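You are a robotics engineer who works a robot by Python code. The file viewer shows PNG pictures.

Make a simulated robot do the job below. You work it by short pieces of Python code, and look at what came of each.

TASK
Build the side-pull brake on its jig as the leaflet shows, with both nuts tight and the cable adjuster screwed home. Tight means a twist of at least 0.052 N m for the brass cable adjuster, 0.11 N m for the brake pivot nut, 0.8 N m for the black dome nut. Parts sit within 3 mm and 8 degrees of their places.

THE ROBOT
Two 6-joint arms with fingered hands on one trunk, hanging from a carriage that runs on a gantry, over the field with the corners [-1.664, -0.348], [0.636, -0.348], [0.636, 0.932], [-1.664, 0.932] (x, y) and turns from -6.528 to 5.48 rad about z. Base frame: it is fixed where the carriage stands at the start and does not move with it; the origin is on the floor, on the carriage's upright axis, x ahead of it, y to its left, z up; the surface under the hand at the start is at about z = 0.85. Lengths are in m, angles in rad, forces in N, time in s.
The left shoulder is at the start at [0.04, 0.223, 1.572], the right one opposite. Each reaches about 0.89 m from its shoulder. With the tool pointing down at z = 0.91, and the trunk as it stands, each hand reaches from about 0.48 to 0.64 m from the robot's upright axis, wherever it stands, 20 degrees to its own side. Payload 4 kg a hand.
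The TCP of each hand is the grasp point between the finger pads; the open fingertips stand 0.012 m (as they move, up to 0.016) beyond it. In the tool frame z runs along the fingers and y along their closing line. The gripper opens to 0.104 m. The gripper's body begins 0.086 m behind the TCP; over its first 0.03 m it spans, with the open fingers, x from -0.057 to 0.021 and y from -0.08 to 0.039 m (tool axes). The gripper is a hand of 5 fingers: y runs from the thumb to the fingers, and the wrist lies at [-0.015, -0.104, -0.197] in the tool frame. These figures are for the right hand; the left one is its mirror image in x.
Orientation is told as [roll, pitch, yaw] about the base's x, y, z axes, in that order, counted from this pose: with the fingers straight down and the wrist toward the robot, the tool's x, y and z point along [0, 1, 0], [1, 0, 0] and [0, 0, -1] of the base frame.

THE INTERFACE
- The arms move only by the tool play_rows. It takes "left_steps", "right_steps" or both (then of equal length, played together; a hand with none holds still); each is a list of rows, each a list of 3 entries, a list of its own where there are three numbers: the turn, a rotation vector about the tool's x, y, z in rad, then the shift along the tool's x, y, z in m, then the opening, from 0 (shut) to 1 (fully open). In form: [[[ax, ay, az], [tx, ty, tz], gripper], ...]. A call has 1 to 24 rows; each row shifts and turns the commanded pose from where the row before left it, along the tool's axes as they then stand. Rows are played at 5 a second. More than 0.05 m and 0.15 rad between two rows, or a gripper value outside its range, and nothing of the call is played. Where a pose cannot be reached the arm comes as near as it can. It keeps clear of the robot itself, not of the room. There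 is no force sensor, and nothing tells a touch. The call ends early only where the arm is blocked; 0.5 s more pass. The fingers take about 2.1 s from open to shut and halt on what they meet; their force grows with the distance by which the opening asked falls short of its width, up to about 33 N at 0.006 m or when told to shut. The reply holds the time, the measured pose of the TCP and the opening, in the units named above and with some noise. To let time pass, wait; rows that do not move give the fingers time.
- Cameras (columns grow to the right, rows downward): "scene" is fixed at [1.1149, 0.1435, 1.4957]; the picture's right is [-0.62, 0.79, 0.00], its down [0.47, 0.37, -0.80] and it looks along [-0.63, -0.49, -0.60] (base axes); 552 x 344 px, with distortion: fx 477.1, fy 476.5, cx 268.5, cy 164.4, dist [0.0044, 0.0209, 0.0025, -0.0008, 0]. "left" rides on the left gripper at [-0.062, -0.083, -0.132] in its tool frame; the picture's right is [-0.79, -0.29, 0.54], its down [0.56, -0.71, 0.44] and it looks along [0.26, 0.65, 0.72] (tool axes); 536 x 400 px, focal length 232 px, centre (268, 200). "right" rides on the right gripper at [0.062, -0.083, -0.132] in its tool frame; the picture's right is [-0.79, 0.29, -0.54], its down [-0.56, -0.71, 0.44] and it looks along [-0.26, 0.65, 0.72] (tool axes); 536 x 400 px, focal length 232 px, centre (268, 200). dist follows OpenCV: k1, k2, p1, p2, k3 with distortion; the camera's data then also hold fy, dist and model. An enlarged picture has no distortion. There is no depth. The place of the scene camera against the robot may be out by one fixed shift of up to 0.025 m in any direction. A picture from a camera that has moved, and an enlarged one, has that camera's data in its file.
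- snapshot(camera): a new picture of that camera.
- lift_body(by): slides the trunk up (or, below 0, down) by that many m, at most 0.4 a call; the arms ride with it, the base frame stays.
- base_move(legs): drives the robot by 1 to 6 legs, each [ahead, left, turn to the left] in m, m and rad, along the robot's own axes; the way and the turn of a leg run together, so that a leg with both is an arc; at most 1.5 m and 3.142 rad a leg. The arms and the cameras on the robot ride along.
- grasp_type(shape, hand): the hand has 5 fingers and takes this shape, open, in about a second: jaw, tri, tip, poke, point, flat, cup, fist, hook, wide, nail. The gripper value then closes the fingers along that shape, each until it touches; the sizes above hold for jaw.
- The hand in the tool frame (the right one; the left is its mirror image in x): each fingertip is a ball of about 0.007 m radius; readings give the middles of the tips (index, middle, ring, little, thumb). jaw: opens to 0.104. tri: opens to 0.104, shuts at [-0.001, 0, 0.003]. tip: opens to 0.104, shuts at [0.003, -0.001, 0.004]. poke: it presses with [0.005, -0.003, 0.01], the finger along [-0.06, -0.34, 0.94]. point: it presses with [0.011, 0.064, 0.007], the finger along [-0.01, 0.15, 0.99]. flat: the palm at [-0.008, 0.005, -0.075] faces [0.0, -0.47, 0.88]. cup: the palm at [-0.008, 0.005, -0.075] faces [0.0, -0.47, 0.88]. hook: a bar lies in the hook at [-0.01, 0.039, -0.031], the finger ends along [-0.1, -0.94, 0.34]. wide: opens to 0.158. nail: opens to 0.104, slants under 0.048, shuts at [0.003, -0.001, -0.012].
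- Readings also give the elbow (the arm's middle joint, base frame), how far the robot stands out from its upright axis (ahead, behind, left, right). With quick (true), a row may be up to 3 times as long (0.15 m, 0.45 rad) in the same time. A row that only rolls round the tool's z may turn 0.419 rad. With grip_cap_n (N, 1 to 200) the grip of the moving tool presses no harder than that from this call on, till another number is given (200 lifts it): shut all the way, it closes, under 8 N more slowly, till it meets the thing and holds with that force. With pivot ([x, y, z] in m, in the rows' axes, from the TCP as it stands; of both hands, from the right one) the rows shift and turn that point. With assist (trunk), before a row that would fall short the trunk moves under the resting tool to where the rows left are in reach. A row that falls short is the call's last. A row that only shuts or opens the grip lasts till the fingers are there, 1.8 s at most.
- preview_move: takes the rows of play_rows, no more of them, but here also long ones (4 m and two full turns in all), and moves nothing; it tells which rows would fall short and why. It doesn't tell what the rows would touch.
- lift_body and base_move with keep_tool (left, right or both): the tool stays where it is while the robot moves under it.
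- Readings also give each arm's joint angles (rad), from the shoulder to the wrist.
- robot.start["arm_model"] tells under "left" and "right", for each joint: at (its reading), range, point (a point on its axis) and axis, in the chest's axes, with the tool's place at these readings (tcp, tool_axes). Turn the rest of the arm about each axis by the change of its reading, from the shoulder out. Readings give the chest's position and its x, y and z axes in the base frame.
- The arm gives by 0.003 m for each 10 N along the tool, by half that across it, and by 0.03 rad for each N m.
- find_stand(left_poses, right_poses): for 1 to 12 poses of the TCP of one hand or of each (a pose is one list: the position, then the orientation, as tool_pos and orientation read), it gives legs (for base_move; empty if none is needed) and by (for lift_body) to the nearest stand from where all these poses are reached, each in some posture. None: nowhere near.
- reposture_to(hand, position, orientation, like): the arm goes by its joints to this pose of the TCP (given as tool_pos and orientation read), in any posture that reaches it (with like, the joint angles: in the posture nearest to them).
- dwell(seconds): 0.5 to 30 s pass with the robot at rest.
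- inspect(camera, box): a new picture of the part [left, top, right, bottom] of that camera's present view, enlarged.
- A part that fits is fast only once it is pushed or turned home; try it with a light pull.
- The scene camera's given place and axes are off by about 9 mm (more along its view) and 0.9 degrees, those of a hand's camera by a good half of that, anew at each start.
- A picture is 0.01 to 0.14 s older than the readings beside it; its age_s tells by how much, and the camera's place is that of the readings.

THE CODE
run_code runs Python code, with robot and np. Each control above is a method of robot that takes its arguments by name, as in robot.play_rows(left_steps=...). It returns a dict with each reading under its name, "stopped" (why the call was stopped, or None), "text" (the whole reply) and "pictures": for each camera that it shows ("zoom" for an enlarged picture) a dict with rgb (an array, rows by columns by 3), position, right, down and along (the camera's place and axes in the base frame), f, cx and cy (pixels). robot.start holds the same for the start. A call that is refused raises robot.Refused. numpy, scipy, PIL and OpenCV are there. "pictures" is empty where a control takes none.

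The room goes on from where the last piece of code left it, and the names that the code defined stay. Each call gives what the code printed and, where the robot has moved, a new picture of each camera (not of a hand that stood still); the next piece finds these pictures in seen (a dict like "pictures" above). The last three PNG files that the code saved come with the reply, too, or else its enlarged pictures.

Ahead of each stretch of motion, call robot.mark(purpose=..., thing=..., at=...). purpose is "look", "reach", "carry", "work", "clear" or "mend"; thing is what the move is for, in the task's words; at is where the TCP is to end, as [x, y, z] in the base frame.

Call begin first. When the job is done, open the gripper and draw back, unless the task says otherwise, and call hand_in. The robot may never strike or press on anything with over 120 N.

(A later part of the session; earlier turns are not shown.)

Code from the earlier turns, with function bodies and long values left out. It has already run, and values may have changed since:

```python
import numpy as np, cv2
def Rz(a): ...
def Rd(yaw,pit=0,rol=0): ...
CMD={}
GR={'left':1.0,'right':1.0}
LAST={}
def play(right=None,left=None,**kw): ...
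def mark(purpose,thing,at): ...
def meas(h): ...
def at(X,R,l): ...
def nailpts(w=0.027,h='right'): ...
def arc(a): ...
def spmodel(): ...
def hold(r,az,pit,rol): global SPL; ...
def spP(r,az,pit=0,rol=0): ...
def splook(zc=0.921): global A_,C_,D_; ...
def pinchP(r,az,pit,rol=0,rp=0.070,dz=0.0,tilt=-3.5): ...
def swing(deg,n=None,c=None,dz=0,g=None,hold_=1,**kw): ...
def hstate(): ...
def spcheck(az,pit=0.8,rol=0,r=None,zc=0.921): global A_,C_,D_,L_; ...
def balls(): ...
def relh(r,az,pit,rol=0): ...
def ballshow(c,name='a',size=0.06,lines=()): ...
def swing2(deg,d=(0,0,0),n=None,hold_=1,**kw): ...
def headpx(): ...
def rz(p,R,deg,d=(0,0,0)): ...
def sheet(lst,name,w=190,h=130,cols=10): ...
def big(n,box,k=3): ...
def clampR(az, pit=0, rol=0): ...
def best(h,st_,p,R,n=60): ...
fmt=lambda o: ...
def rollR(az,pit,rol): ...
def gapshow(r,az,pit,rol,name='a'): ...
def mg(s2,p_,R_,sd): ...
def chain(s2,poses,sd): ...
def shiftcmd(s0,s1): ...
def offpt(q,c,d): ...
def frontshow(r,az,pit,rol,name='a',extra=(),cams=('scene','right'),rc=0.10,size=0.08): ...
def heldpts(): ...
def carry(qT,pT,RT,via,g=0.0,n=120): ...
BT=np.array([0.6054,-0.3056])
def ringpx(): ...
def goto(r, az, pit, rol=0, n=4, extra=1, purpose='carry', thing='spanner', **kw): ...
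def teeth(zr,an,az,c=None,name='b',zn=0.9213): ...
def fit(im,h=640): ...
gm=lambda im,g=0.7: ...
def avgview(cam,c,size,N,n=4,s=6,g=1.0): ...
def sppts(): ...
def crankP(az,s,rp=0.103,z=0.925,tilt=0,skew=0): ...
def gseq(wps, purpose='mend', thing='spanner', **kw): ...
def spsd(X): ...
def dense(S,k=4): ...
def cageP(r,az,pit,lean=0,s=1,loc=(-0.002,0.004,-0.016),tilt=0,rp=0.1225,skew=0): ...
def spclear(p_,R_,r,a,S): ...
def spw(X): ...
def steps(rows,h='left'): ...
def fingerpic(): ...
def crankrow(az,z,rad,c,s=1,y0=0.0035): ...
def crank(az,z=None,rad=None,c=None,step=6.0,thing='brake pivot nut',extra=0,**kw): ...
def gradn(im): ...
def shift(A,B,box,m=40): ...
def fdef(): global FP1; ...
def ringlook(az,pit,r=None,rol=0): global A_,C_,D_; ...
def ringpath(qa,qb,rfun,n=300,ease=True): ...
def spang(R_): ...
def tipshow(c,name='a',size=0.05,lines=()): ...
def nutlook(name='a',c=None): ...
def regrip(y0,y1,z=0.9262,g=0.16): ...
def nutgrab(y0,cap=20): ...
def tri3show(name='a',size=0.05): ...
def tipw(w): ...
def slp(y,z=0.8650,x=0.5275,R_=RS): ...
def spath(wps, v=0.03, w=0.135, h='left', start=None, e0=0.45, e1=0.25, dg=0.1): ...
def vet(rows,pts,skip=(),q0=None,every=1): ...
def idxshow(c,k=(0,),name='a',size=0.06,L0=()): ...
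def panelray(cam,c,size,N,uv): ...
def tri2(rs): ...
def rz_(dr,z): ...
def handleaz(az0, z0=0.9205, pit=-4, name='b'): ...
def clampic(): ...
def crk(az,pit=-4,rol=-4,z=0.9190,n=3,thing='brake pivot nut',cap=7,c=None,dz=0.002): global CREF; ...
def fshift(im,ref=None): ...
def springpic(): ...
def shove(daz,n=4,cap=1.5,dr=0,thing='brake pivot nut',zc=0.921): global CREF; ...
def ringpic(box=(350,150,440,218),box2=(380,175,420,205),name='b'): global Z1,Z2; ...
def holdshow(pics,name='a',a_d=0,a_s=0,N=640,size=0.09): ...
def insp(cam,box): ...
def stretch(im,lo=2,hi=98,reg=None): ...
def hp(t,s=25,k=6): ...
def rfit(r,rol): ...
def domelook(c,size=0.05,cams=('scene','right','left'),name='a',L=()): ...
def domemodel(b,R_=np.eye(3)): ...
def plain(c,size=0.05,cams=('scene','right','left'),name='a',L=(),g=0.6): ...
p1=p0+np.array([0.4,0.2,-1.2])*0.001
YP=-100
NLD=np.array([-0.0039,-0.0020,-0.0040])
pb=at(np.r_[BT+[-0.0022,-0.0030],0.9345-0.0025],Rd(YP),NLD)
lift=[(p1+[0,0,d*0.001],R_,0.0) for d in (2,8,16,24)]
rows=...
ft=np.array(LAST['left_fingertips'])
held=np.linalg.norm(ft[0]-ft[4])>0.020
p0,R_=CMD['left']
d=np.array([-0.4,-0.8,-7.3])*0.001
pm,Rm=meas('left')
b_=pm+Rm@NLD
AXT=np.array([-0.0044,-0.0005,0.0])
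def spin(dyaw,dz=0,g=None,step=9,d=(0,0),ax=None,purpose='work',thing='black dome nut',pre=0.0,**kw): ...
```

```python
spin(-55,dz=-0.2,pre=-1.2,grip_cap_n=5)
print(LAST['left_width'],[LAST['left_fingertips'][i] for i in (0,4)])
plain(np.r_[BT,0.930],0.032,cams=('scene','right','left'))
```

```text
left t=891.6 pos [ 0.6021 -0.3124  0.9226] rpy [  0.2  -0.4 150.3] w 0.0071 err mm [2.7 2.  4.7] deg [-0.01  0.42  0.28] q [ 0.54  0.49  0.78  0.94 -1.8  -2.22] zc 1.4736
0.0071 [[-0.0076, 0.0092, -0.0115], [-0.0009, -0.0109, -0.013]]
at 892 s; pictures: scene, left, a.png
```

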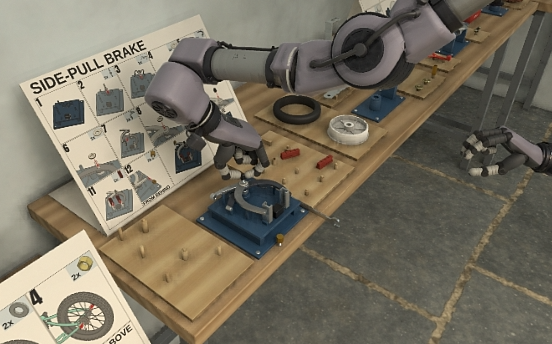

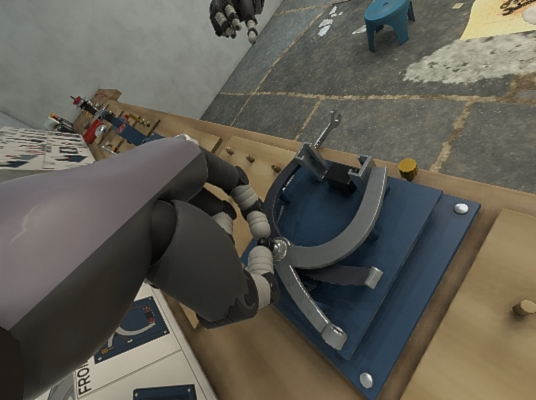

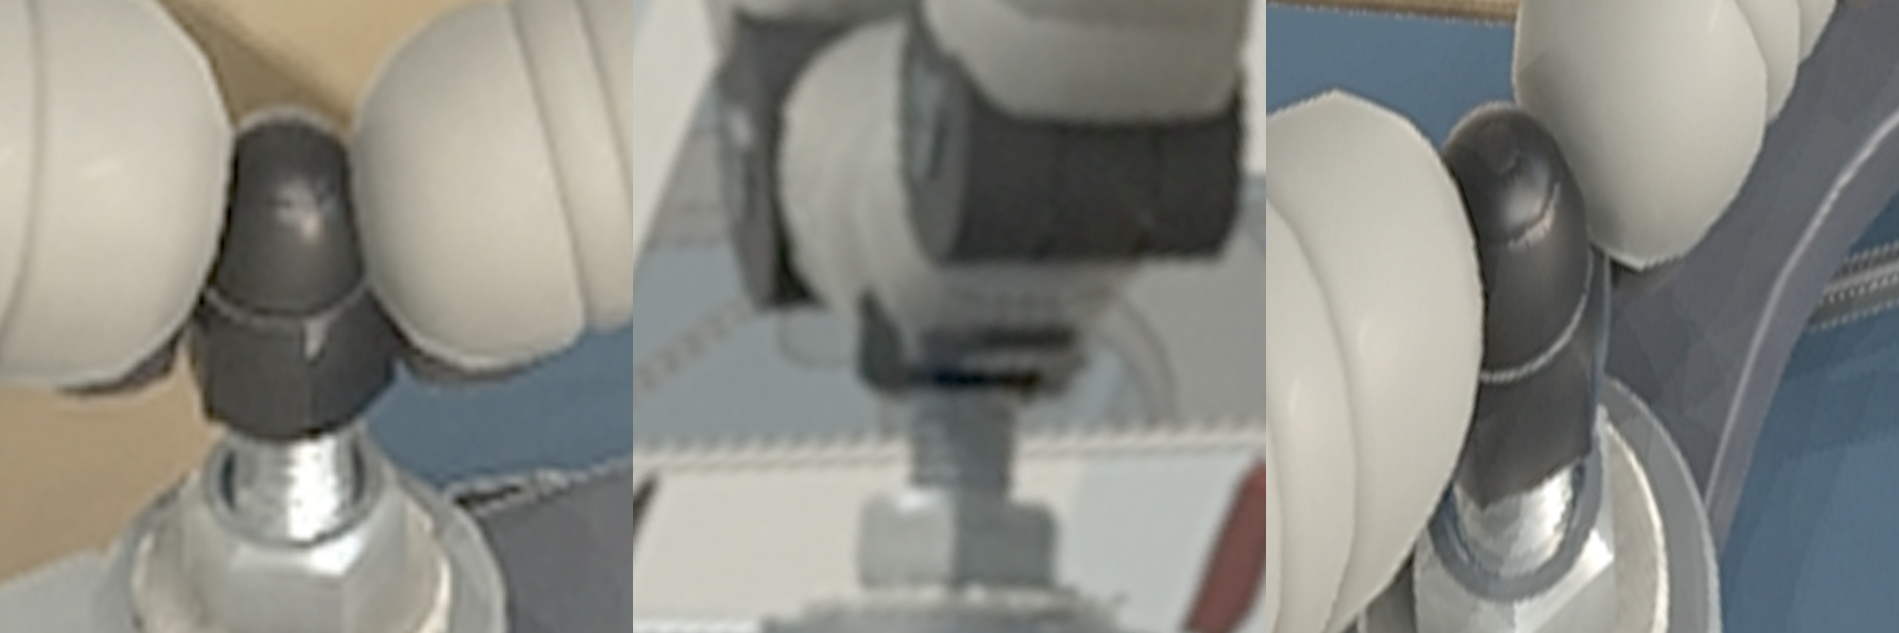

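```python
p,R=CMD['left']; CAX=p+R@AXT; print(((CAX[:2]-BT)*1000).round(1),CAX[2])
def dpose(yaw,z,d=(0,0)): R_=Rd(yaw); return np.r_[CAX[:2]+np.array(d)*0.001,z]-R_@AXT,R_
def dturn(y0,y1,z0,z1,g,step=16,d0=(0,0),d1=(0,0),hump=0.0):
    n=int(np.ceil(abs(y1-y0)/step))+1; v=np.minimum(1,np.minimum(np.arange(1,n+1),np.arange(n,0,-1))/2.0+0.05)
    return [(*dpose(y0+(y1-y0)*t,z0+(z1-z0)*t+hump*np.sin(np.pi*t),np.array(d0)*(1-t)+np.array(d1)*t),g) for t in np.cumsum(v)/v.sum()]
z0=CAX[2]
mark('work','black dome nut',dpose(30,z0)[0])
play(left=[(*dpose(-210,z0+0.001),0.12),(*dpose(-210,z0+0.0015),0.22),(*dpose(-210,z0+0.0015),0.22)],grip_cap_n=5)
plain(np.r_[BT,0.930],0.032,cams=('scene','right','left'))
rows=dturn(-210,30,z0+0.0015,z0+0.001,0.22); print(len(rows),steps(rows),vet(rows,lambda g:nailpts(0.022,'left'),skip=('spanner','dome','bolt','nut'),every=3))
```

```text
[-3.4 -5.2] 0.9179000000000002
left t=893.2 pos [ 0.6014 -0.3111  0.9228] rpy [ -0.   -0.2 150.4] w 0.0208 err mm [2.  3.2 3.4] deg [0.14 0.17 0.43] q [ 0.53  0.49  0.8   0.94 -1.81 -2.21] zc 1.4736
16 rows, step [0.001 0.277] min margin 0.2 q end [ 0.34  0.16  1.08 -0.36 -1.81  2.19]
  clear [(9.3, 'silver'), (9.1, 'silver'), (9.3, 'silver'), (10.1, 'silver'), (8.6, 'silver'), (8.5, 'silver')]
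16 (np.float64(0.001224942756996846), np.float64(0.27740332482029106)) [ 0.3372  0.1617  1.0757 -0.3627 -1.8109  2.1944]
at 893 s; pictures: scene, left, a.png
```

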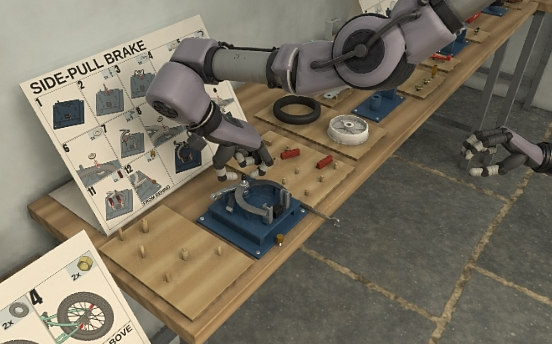

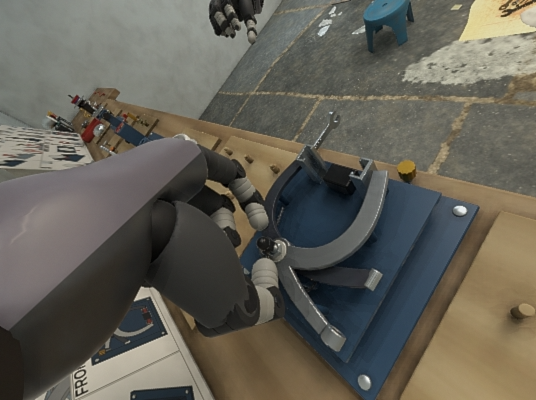

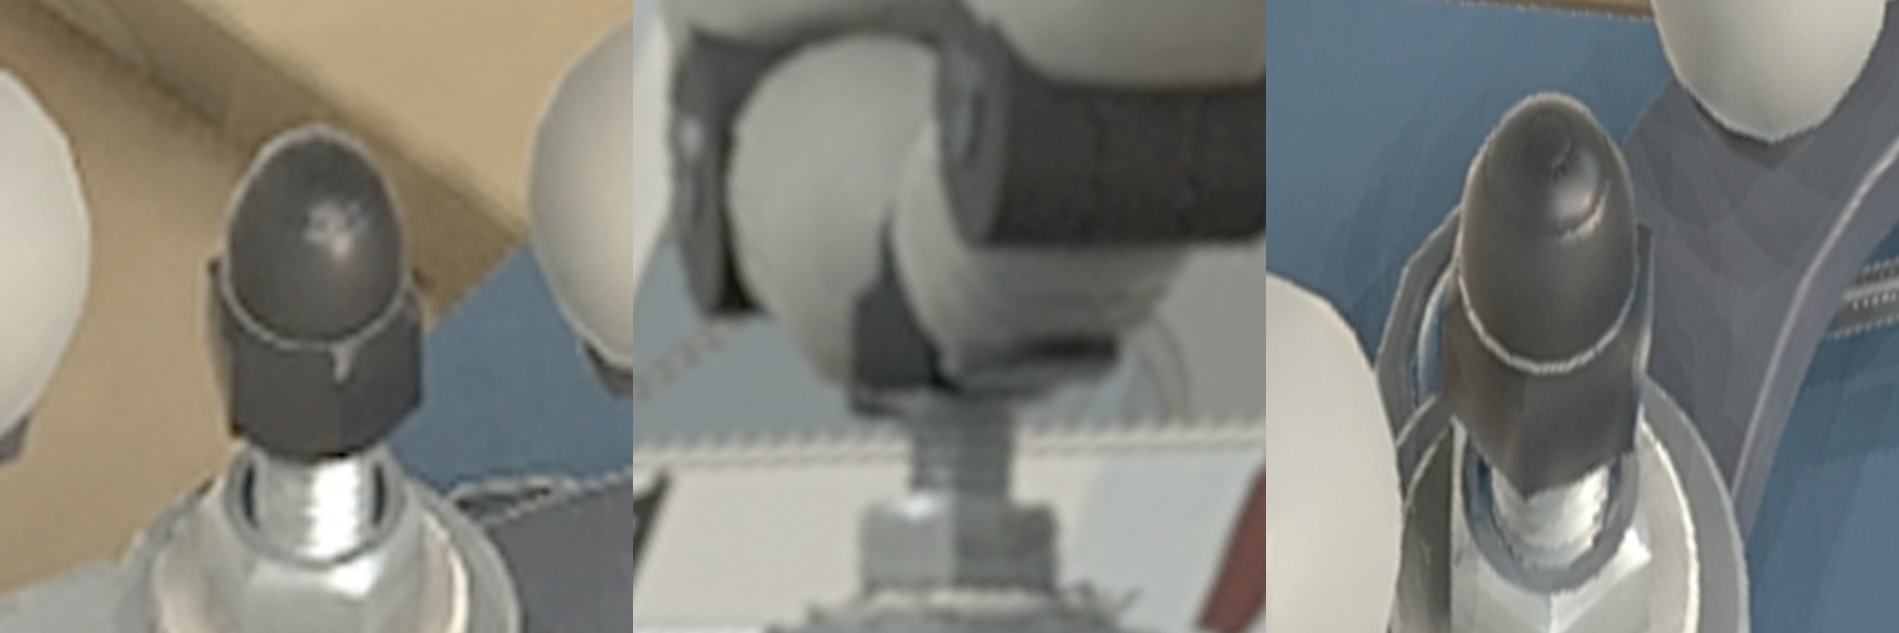

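```python
play(left=rows)
plain(np.r_[BT,0.930],0.04,cams=('scene','right','left')); print(LAST['left_fingertips'][0],LAST['left_fingertips'][4])
```

```text
left t=896.9 pos [ 0.6047 -0.3042  0.9229] rpy [-0.3  0.1 30.3] w 0.0219 err mm [4.4 2.5 4. ] deg [-0.27 -0.06  0.34] q [ 0.33  0.17  1.1  -0.35 -1.82  2.19] zc 1.4736
[-0.007, 0.0165, -0.0109] [-0.0014, -0.0199, -0.0124]
at 897 s; pictures: scene, left, a.png
```

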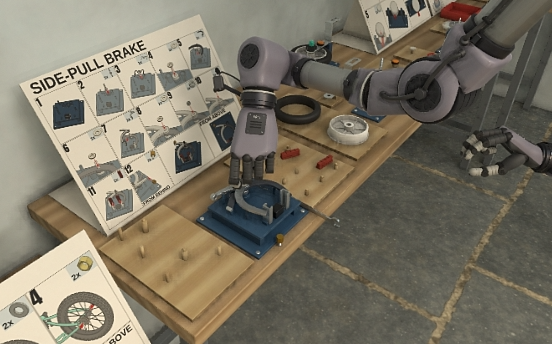

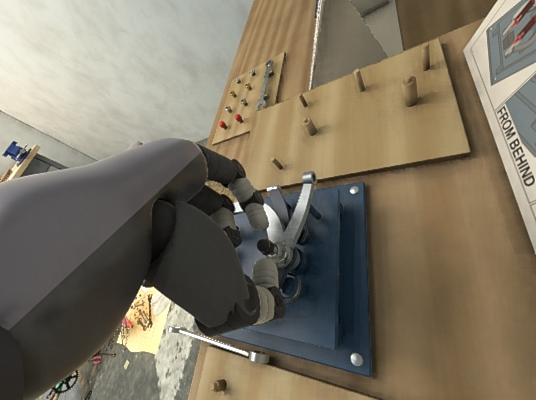

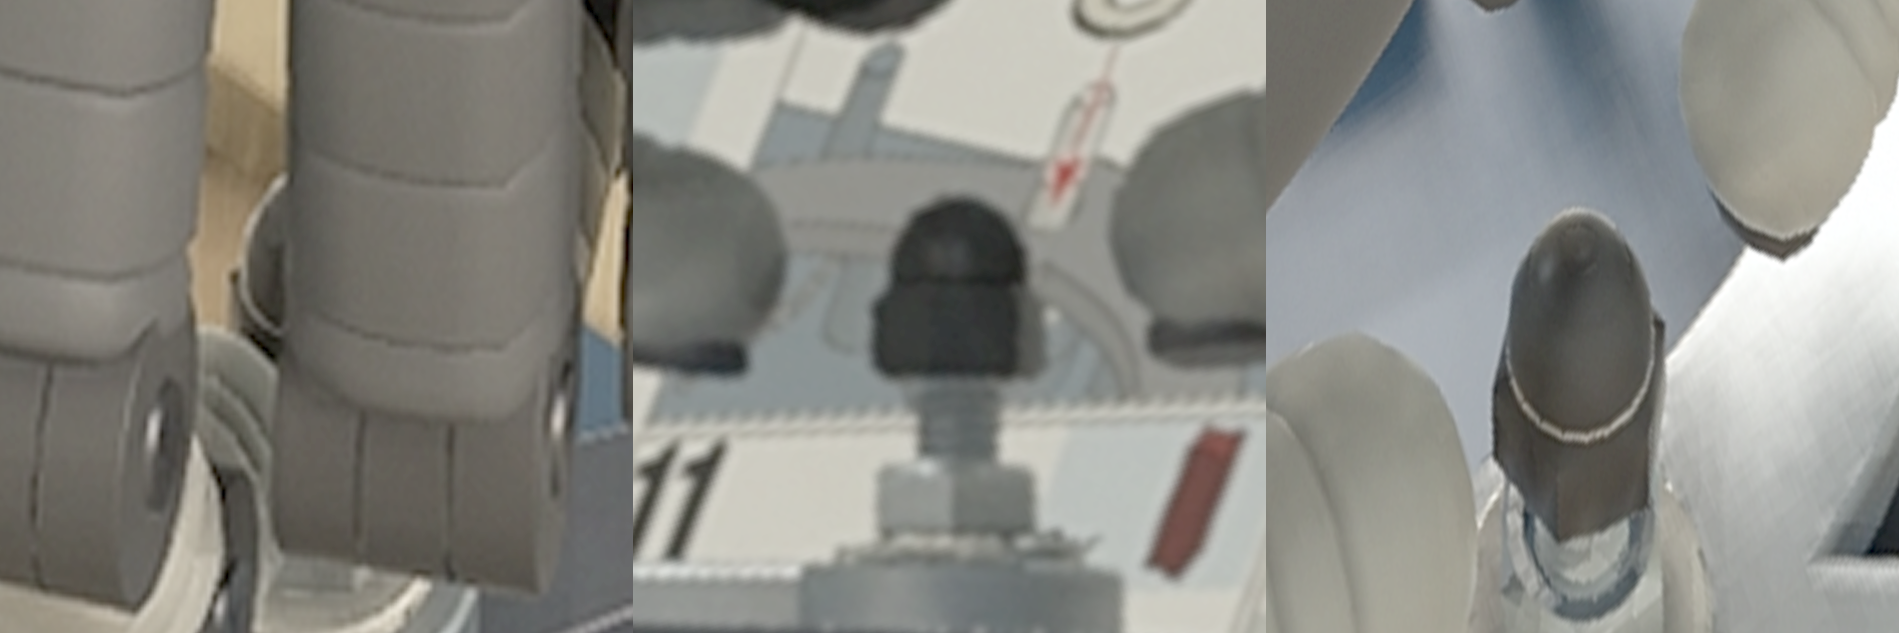

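```python
D0=(-0.55,-0.5); D1=(-0.7,0.7); zz_=z0+0.0003
mark('work','black dome nut',dpose(-210,zz_)[0])
play(left=[(*dpose(30,zz_,D0),0.12)]+[(*dpose(30,zz_,D0),0.0)]*3,grip_cap_n=5)
print(LAST['left_width'],[LAST['left_fingertips'][i] for i in (0,4)])
plain(np.r_[BT,0.930],0.04,cams=('scene','right','left'),name='b')
play(left=dturn(30,-210,zz_,zz_-0.0012,0.0,step=13,d0=D0,d1=D1),grip_cap_n=5)
print(LAST['left_width'],[LAST['left_fingertips'][i] for i in (0,4)])
plain(np.r_[BT,0.930],0.04,cams=('scene','right','left'))
```

```text
left t=898.8 pos [ 0.6041 -0.3052  0.9225] rpy [-0.2  0.1 30.1] w 0.0052 err mm [4.4 2.  4.3] deg [-0.24 -0.05  0.13] q [ 0.33  0.17  1.1  -0.36 -1.82  2.19] zc 1.4736
0.0052 [[-0.0071, 0.0076, -0.0116], [-0.0012, -0.0118, -0.0135]]
left t=903.2 pos [ 0.6009 -0.3122  0.9211] rpy [  0.6   0.1 149.9] w 0.0058 err mm [2.1 1.4 4.1] deg [-0.61  0.23 -0.08] q [ 0.52  0.49  0.82  0.94 -1.8  -2.22] zc 1.4736
0.0058 [[-0.0071, 0.0076, -0.0116], [-0.0012, -0.0118, -0.0135]]
at 903 s; pictures: scene, left, b.png, a.png
```

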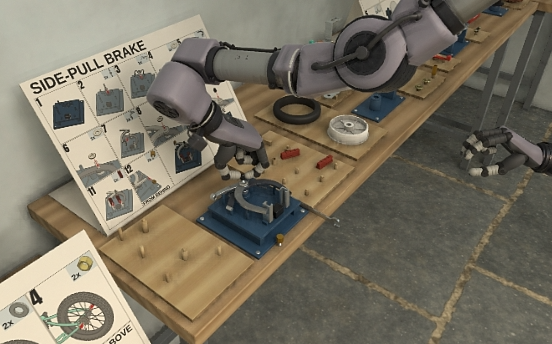

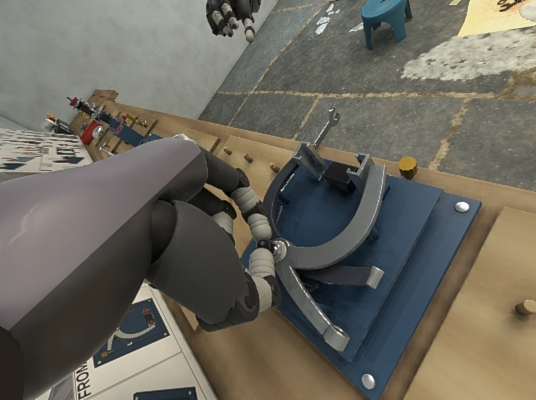

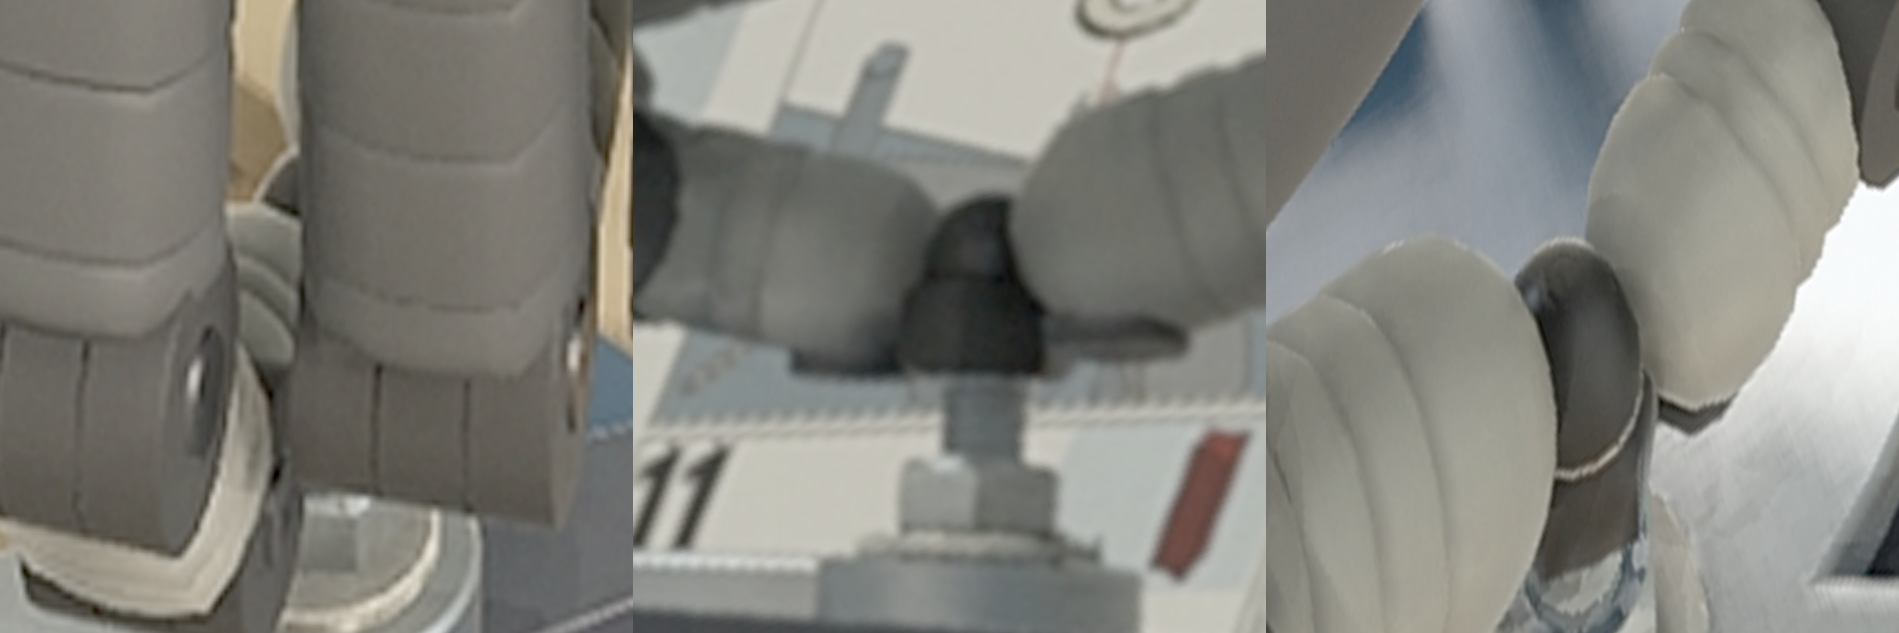

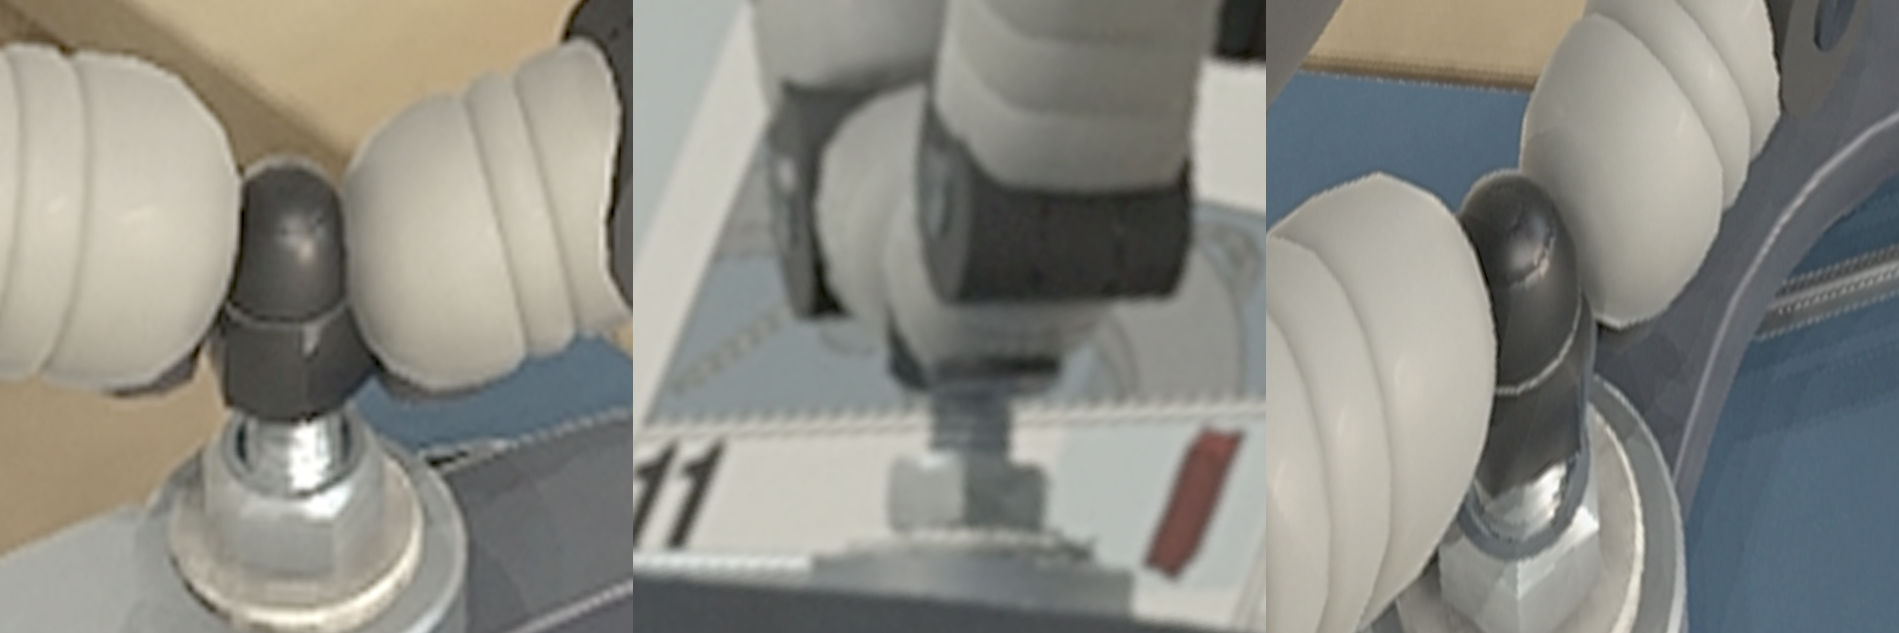

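```python
import linecache
ks=sorted([k for k in linecache.cache if k.startswith('code')],key=lambda s:int(s[4:]) if s[4:].isdigit() else -1)
print(ks[-8:])
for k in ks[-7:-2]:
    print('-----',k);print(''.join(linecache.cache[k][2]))
print(CMD['left'],GR,z0,zz_,CAX,AXT,D0,D1)
plain(np.r_[BT,0.930],0.04,cams=('scene','right','left'))
```

```text
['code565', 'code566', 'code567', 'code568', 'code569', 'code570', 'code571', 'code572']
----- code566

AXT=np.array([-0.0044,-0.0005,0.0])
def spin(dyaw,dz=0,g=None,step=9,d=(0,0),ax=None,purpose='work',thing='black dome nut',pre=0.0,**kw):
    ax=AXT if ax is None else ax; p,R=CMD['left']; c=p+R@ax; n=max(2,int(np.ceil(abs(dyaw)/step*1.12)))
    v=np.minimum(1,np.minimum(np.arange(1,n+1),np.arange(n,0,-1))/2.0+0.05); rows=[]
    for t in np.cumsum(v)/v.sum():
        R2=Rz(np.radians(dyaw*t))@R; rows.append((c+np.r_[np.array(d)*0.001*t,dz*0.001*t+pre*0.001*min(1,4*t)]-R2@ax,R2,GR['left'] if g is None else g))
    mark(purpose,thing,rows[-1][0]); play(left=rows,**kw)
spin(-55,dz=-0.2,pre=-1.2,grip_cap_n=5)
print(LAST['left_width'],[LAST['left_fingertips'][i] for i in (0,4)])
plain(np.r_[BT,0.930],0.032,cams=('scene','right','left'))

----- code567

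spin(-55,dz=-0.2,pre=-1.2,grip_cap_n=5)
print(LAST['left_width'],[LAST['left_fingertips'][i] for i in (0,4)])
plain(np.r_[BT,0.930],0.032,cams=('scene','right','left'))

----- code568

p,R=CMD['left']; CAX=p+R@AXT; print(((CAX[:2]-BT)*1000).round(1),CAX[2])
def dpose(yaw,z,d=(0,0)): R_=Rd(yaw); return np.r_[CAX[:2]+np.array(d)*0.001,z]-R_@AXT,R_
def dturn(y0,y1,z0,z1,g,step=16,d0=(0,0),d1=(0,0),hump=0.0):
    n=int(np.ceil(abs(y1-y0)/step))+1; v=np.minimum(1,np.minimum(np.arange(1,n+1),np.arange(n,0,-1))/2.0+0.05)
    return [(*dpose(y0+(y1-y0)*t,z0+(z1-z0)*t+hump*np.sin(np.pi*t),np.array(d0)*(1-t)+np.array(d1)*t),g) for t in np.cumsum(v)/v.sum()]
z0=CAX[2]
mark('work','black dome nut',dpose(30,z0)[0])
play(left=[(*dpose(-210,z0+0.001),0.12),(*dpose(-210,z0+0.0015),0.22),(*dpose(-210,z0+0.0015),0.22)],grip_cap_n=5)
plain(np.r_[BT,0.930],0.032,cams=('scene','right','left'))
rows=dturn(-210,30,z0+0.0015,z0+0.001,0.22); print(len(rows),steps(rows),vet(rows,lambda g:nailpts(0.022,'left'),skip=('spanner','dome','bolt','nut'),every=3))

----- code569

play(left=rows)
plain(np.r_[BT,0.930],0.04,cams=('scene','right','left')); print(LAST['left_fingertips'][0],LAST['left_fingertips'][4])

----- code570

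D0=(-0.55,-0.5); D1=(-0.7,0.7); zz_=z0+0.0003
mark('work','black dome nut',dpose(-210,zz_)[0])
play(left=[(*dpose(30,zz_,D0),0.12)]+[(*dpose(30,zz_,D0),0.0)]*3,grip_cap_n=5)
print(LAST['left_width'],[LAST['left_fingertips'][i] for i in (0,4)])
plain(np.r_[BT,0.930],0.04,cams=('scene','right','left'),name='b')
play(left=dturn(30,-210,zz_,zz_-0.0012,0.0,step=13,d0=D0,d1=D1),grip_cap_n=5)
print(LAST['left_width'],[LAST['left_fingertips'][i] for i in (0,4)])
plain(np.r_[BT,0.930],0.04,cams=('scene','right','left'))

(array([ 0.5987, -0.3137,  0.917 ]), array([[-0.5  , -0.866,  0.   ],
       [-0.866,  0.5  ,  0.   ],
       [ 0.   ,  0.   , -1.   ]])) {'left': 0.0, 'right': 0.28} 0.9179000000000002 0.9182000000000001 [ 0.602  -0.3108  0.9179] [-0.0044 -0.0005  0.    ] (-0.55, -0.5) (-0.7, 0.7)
at 903 s; pictures: a.png
```

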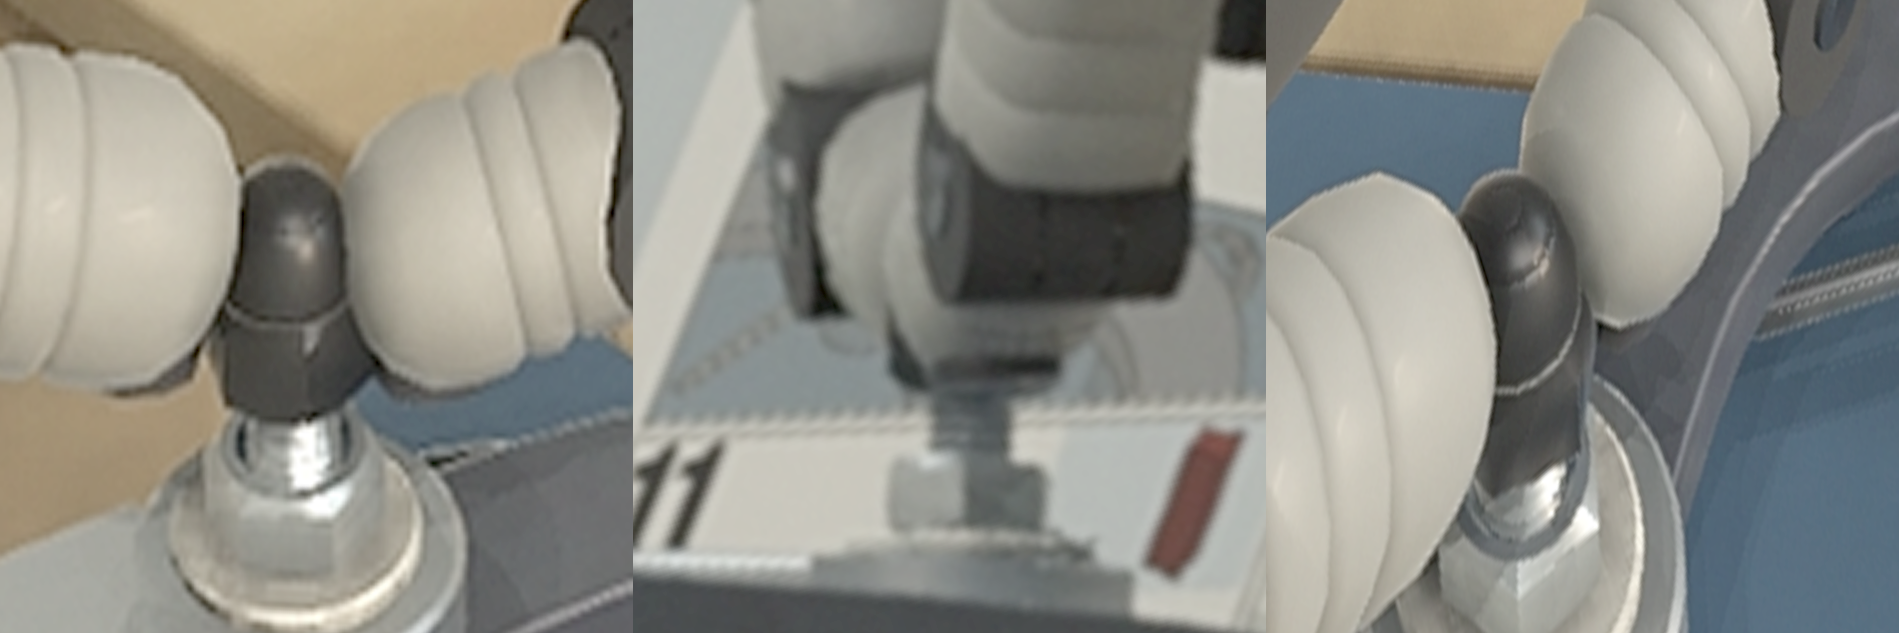

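```python
D1old=D1; D0=(0.4,0.3); D1=(-1.0,1.8)
def dcycle(z,zprev,d0,d1,d1p,dz=0.0010,pic=True):
    mark('work','black dome nut',dpose(30,z,d0)[0])
    rows=[(*dpose(-210,zprev+0.001,d1p),0.12),(*dpose(-210,zprev+0.0018,d1p),0.22),(*dpose(-210,zprev+0.0022,d1p),0.22)]+dturn(-210,30,zprev+0.0022,z+0.0003,0.22,d0=d1p,d1=d0)
    play(left=rows,grip_cap_n=5)
    mark('work','black dome nut',dpose(-210,z-dz,d1)[0])
    play(left=[(*dpose(30,z,d0),0.12)]+[(*dpose(30,z,d0),0.0)]*3,grip_cap_n=5)
    w0=LAST['left_width']
    if pic: plain(np.r_[BT,0.928],0.04,cams=('scene','right','left'),name='b')
    play(left=dturn(30,-210,z,z-dz,0.0,step=13,d0=d0,d1=d1),grip_cap_n=5)
    print(round(w0,4),LAST['left_width'],[LAST['left_fingertips'][i] for i in (0,4)],LAST['stopped'])
    if pic: plain(np.r_[BT,0.928],0.04,cams=('scene','right','left'))
zd=0.9182-0.00067
dcycle(zd,0.9170,D0,D1,D1old)
```

```text
left t=908.7 pos [ 0.604  -0.3042  0.9211] rpy [ 0.  0. 30.] w 0.0225 err mm [3.3 2.2 3.3] deg [ 0.01  0.03 -0.01] q [ 0.33  0.17  1.09 -0.35 -1.81  2.19] zc 1.4736
left t=911.0 pos [ 0.6044 -0.3045  0.9216] rpy [ 0.2  0.  29.8] w 0.0061 err mm [3.8 2.  4.1] deg [ 0.14  0.11 -0.19] q [ 0.33  0.17  1.09 -0.36 -1.82  2.18] zc 1.4736
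left t=915.4 pos [ 0.602  -0.3105  0.9188] rpy [  0.4   0.  150. ] w 0.0071 err mm [3.6 2.  2.2] deg [-0.4   0.19 -0.03] q [ 0.53  0.49  0.8   0.94 -1.8  -2.22] zc 1.4737
0.0061 0.0071 [[-0.0069, 0.0081, -0.0117], [-0.0013, -0.0123, -0.0147]] None
at 915 s; pictures: scene, b.png, a.png
```

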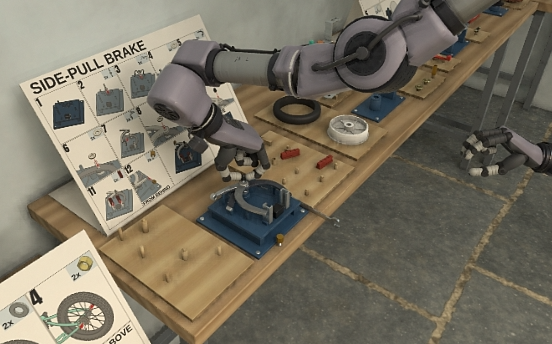

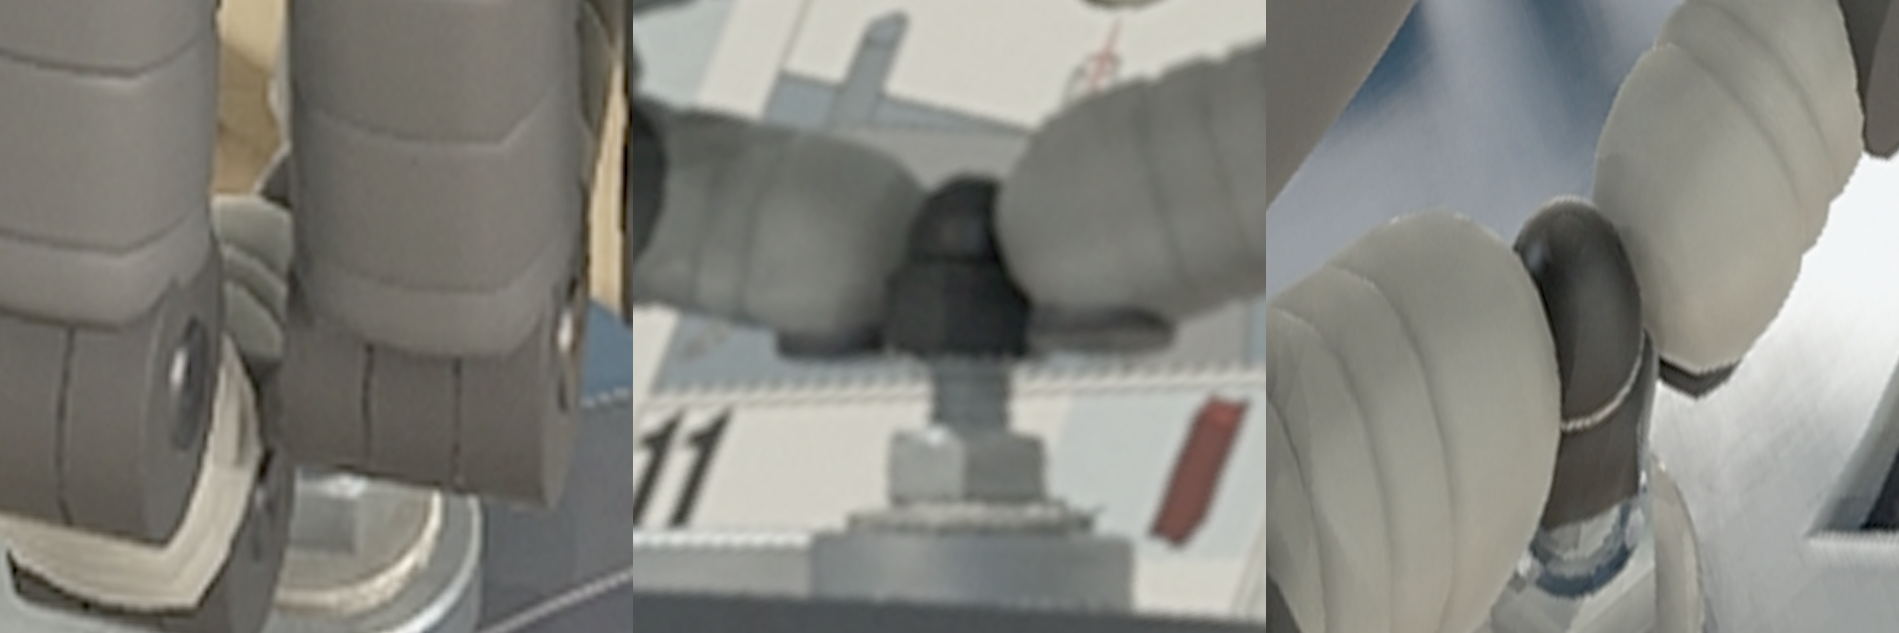

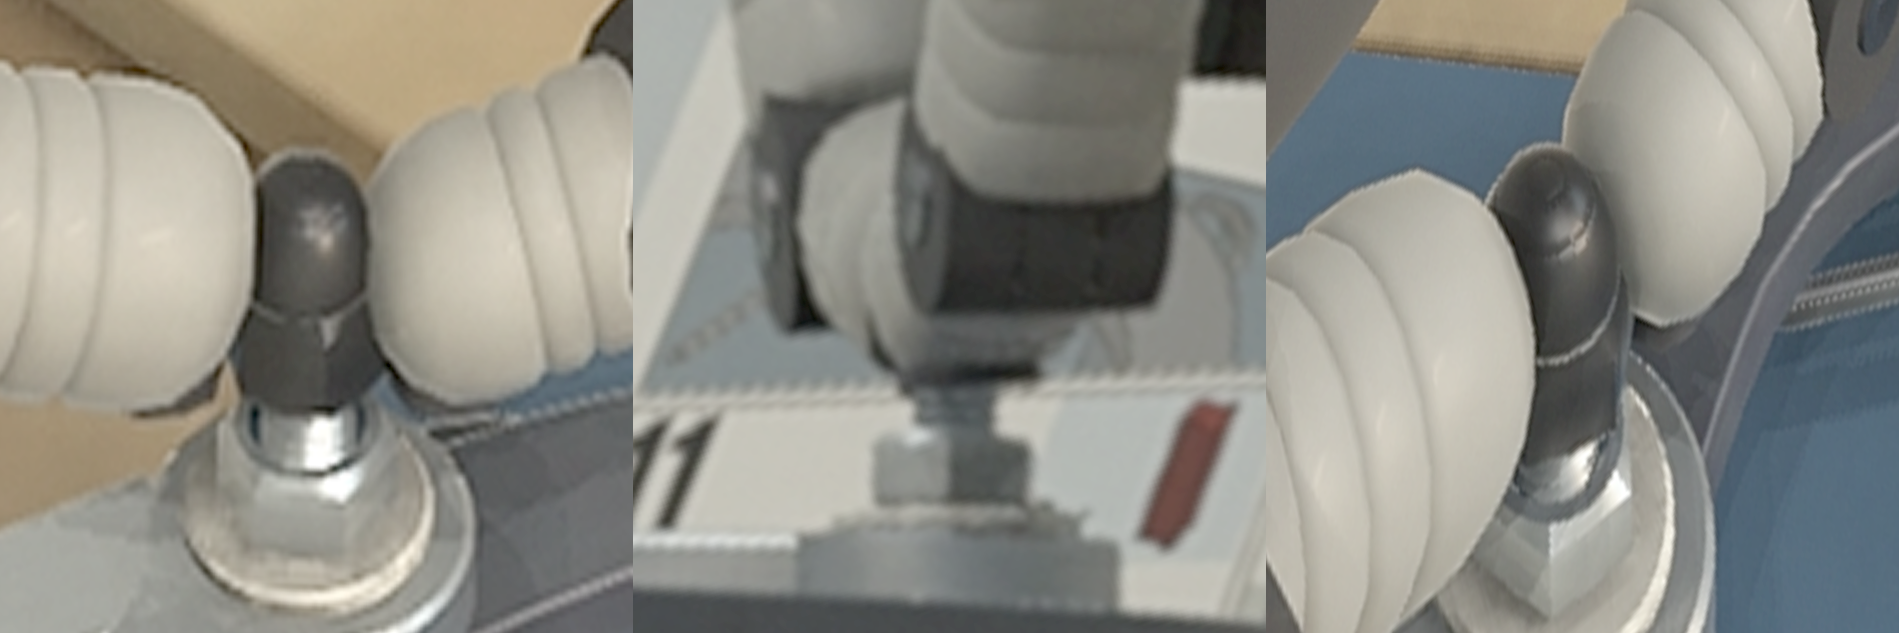

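```python
zp=zd-0.0010
for k in range(3):
    zd-=0.0006
    dcycle(zd,zp,D0,D1,D1,dz=0.0003,pic=(k==2)); zp=zd-0.0003
    if LAST['stopped']: break
```

```text
left t=920.7 pos [ 0.6042 -0.3046  0.919 ] rpy [ 0.1  0.1 29.7] w 0.0233 err mm [3.5 1.8 1.8] deg [-0.01  0.16 -0.27] q [ 0.33  0.17  1.08 -0.36 -1.81  2.19] zc 1.4736
left t=922.8 pos [ 0.6047 -0.3048  0.9189] rpy [ 0.   0.1 29.7] w 0.0066 err mm [4.  1.6 2. ] deg [-0.07  0.13 -0.25] q [ 0.33  0.17  1.08 -0.36 -1.81  2.19] zc 1.4737
left t=927.3 pos [ 0.6029 -0.3091  0.92  ] rpy [  0.2   0.  149.7] w 0.0057 err mm [4.5 3.4 3.4] deg [-0.23  0.1  -0.27] q [ 0.52  0.49  0.8   0.94 -1.8  -2.22] zc 1.4736
0.0066 0.0057 [[-0.0074, 0.0078, -0.0121], [0.0002, -0.0108, -0.0131]] None
left t=932.7 pos [ 0.6036 -0.3044  0.9203] rpy [ 0.  -0.1 29.7] w 0.0232 err mm [2.9 2.  3.7] deg [ 0.08 -0.04 -0.27] q [ 0.33  0.17  1.08 -0.36 -1.81  2.19] zc 1.4736
left t=935.2 pos [ 0.6033 -0.3042  0.92  ] rpy [ 0.1 -0.1 29.7] w 0.0068 err mm [2.7 2.2 3.6] deg [ 0.07 -0.03 -0.26] q [ 0.33  0.17  1.08 -0.36 -1.81  2.19] zc 1.4736
left t=939.7 pos [ 0.6012 -0.3099  0.9208] rpy [  0.5  -0.2 149.4] w 0.0067 err mm [2.8 2.7 4.8] deg [-0.36  0.46 -0.6 ] q [ 0.52  0.49  0.82  0.94 -1.81 -2.22] zc 1.4737
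0.0068 0.0067 [[-0.0076, 0.0082, -0.0132], [-0.0007, -0.0112, -0.014]] None
left t=944.9 pos [ 0.6038 -0.3046  0.9197] rpy [-0.1 -0.  29.4] w 0.0223 err mm [3.1 1.8 3.6] deg [-0.02 -0.07 -0.58] q [ 0.33  0.17  1.09 -0.36 -1.81  2.18] zc 1.4737
left t=947.4 pos [ 0.6051 -0.304   0.9201] rpy [-0.1 -0.1 29.5] w 0.0057 err mm [4.4 2.4 4.3] deg [ 0.   -0.12 -0.51] q [ 0.33  0.17  1.09 -0.36 -1.81  2.18] zc 1.4737
left t=951.8 pos [ 0.6001 -0.3087  0.9213] rpy [ -0.   -0.  149.3] w 0.0048 err mm [1.7 3.8 5.9] deg [ 0.04  0.02 -0.71] q [ 0.52  0.49  0.81  0.93 -1.81 -2.22] zc 1.4737
0.0057 0.0048 [[-0.007, 0.0076, -0.012], [0.0002, -0.0114, -0.0131]] None
at 952 s; pictures: scene, b.png, a.png
```

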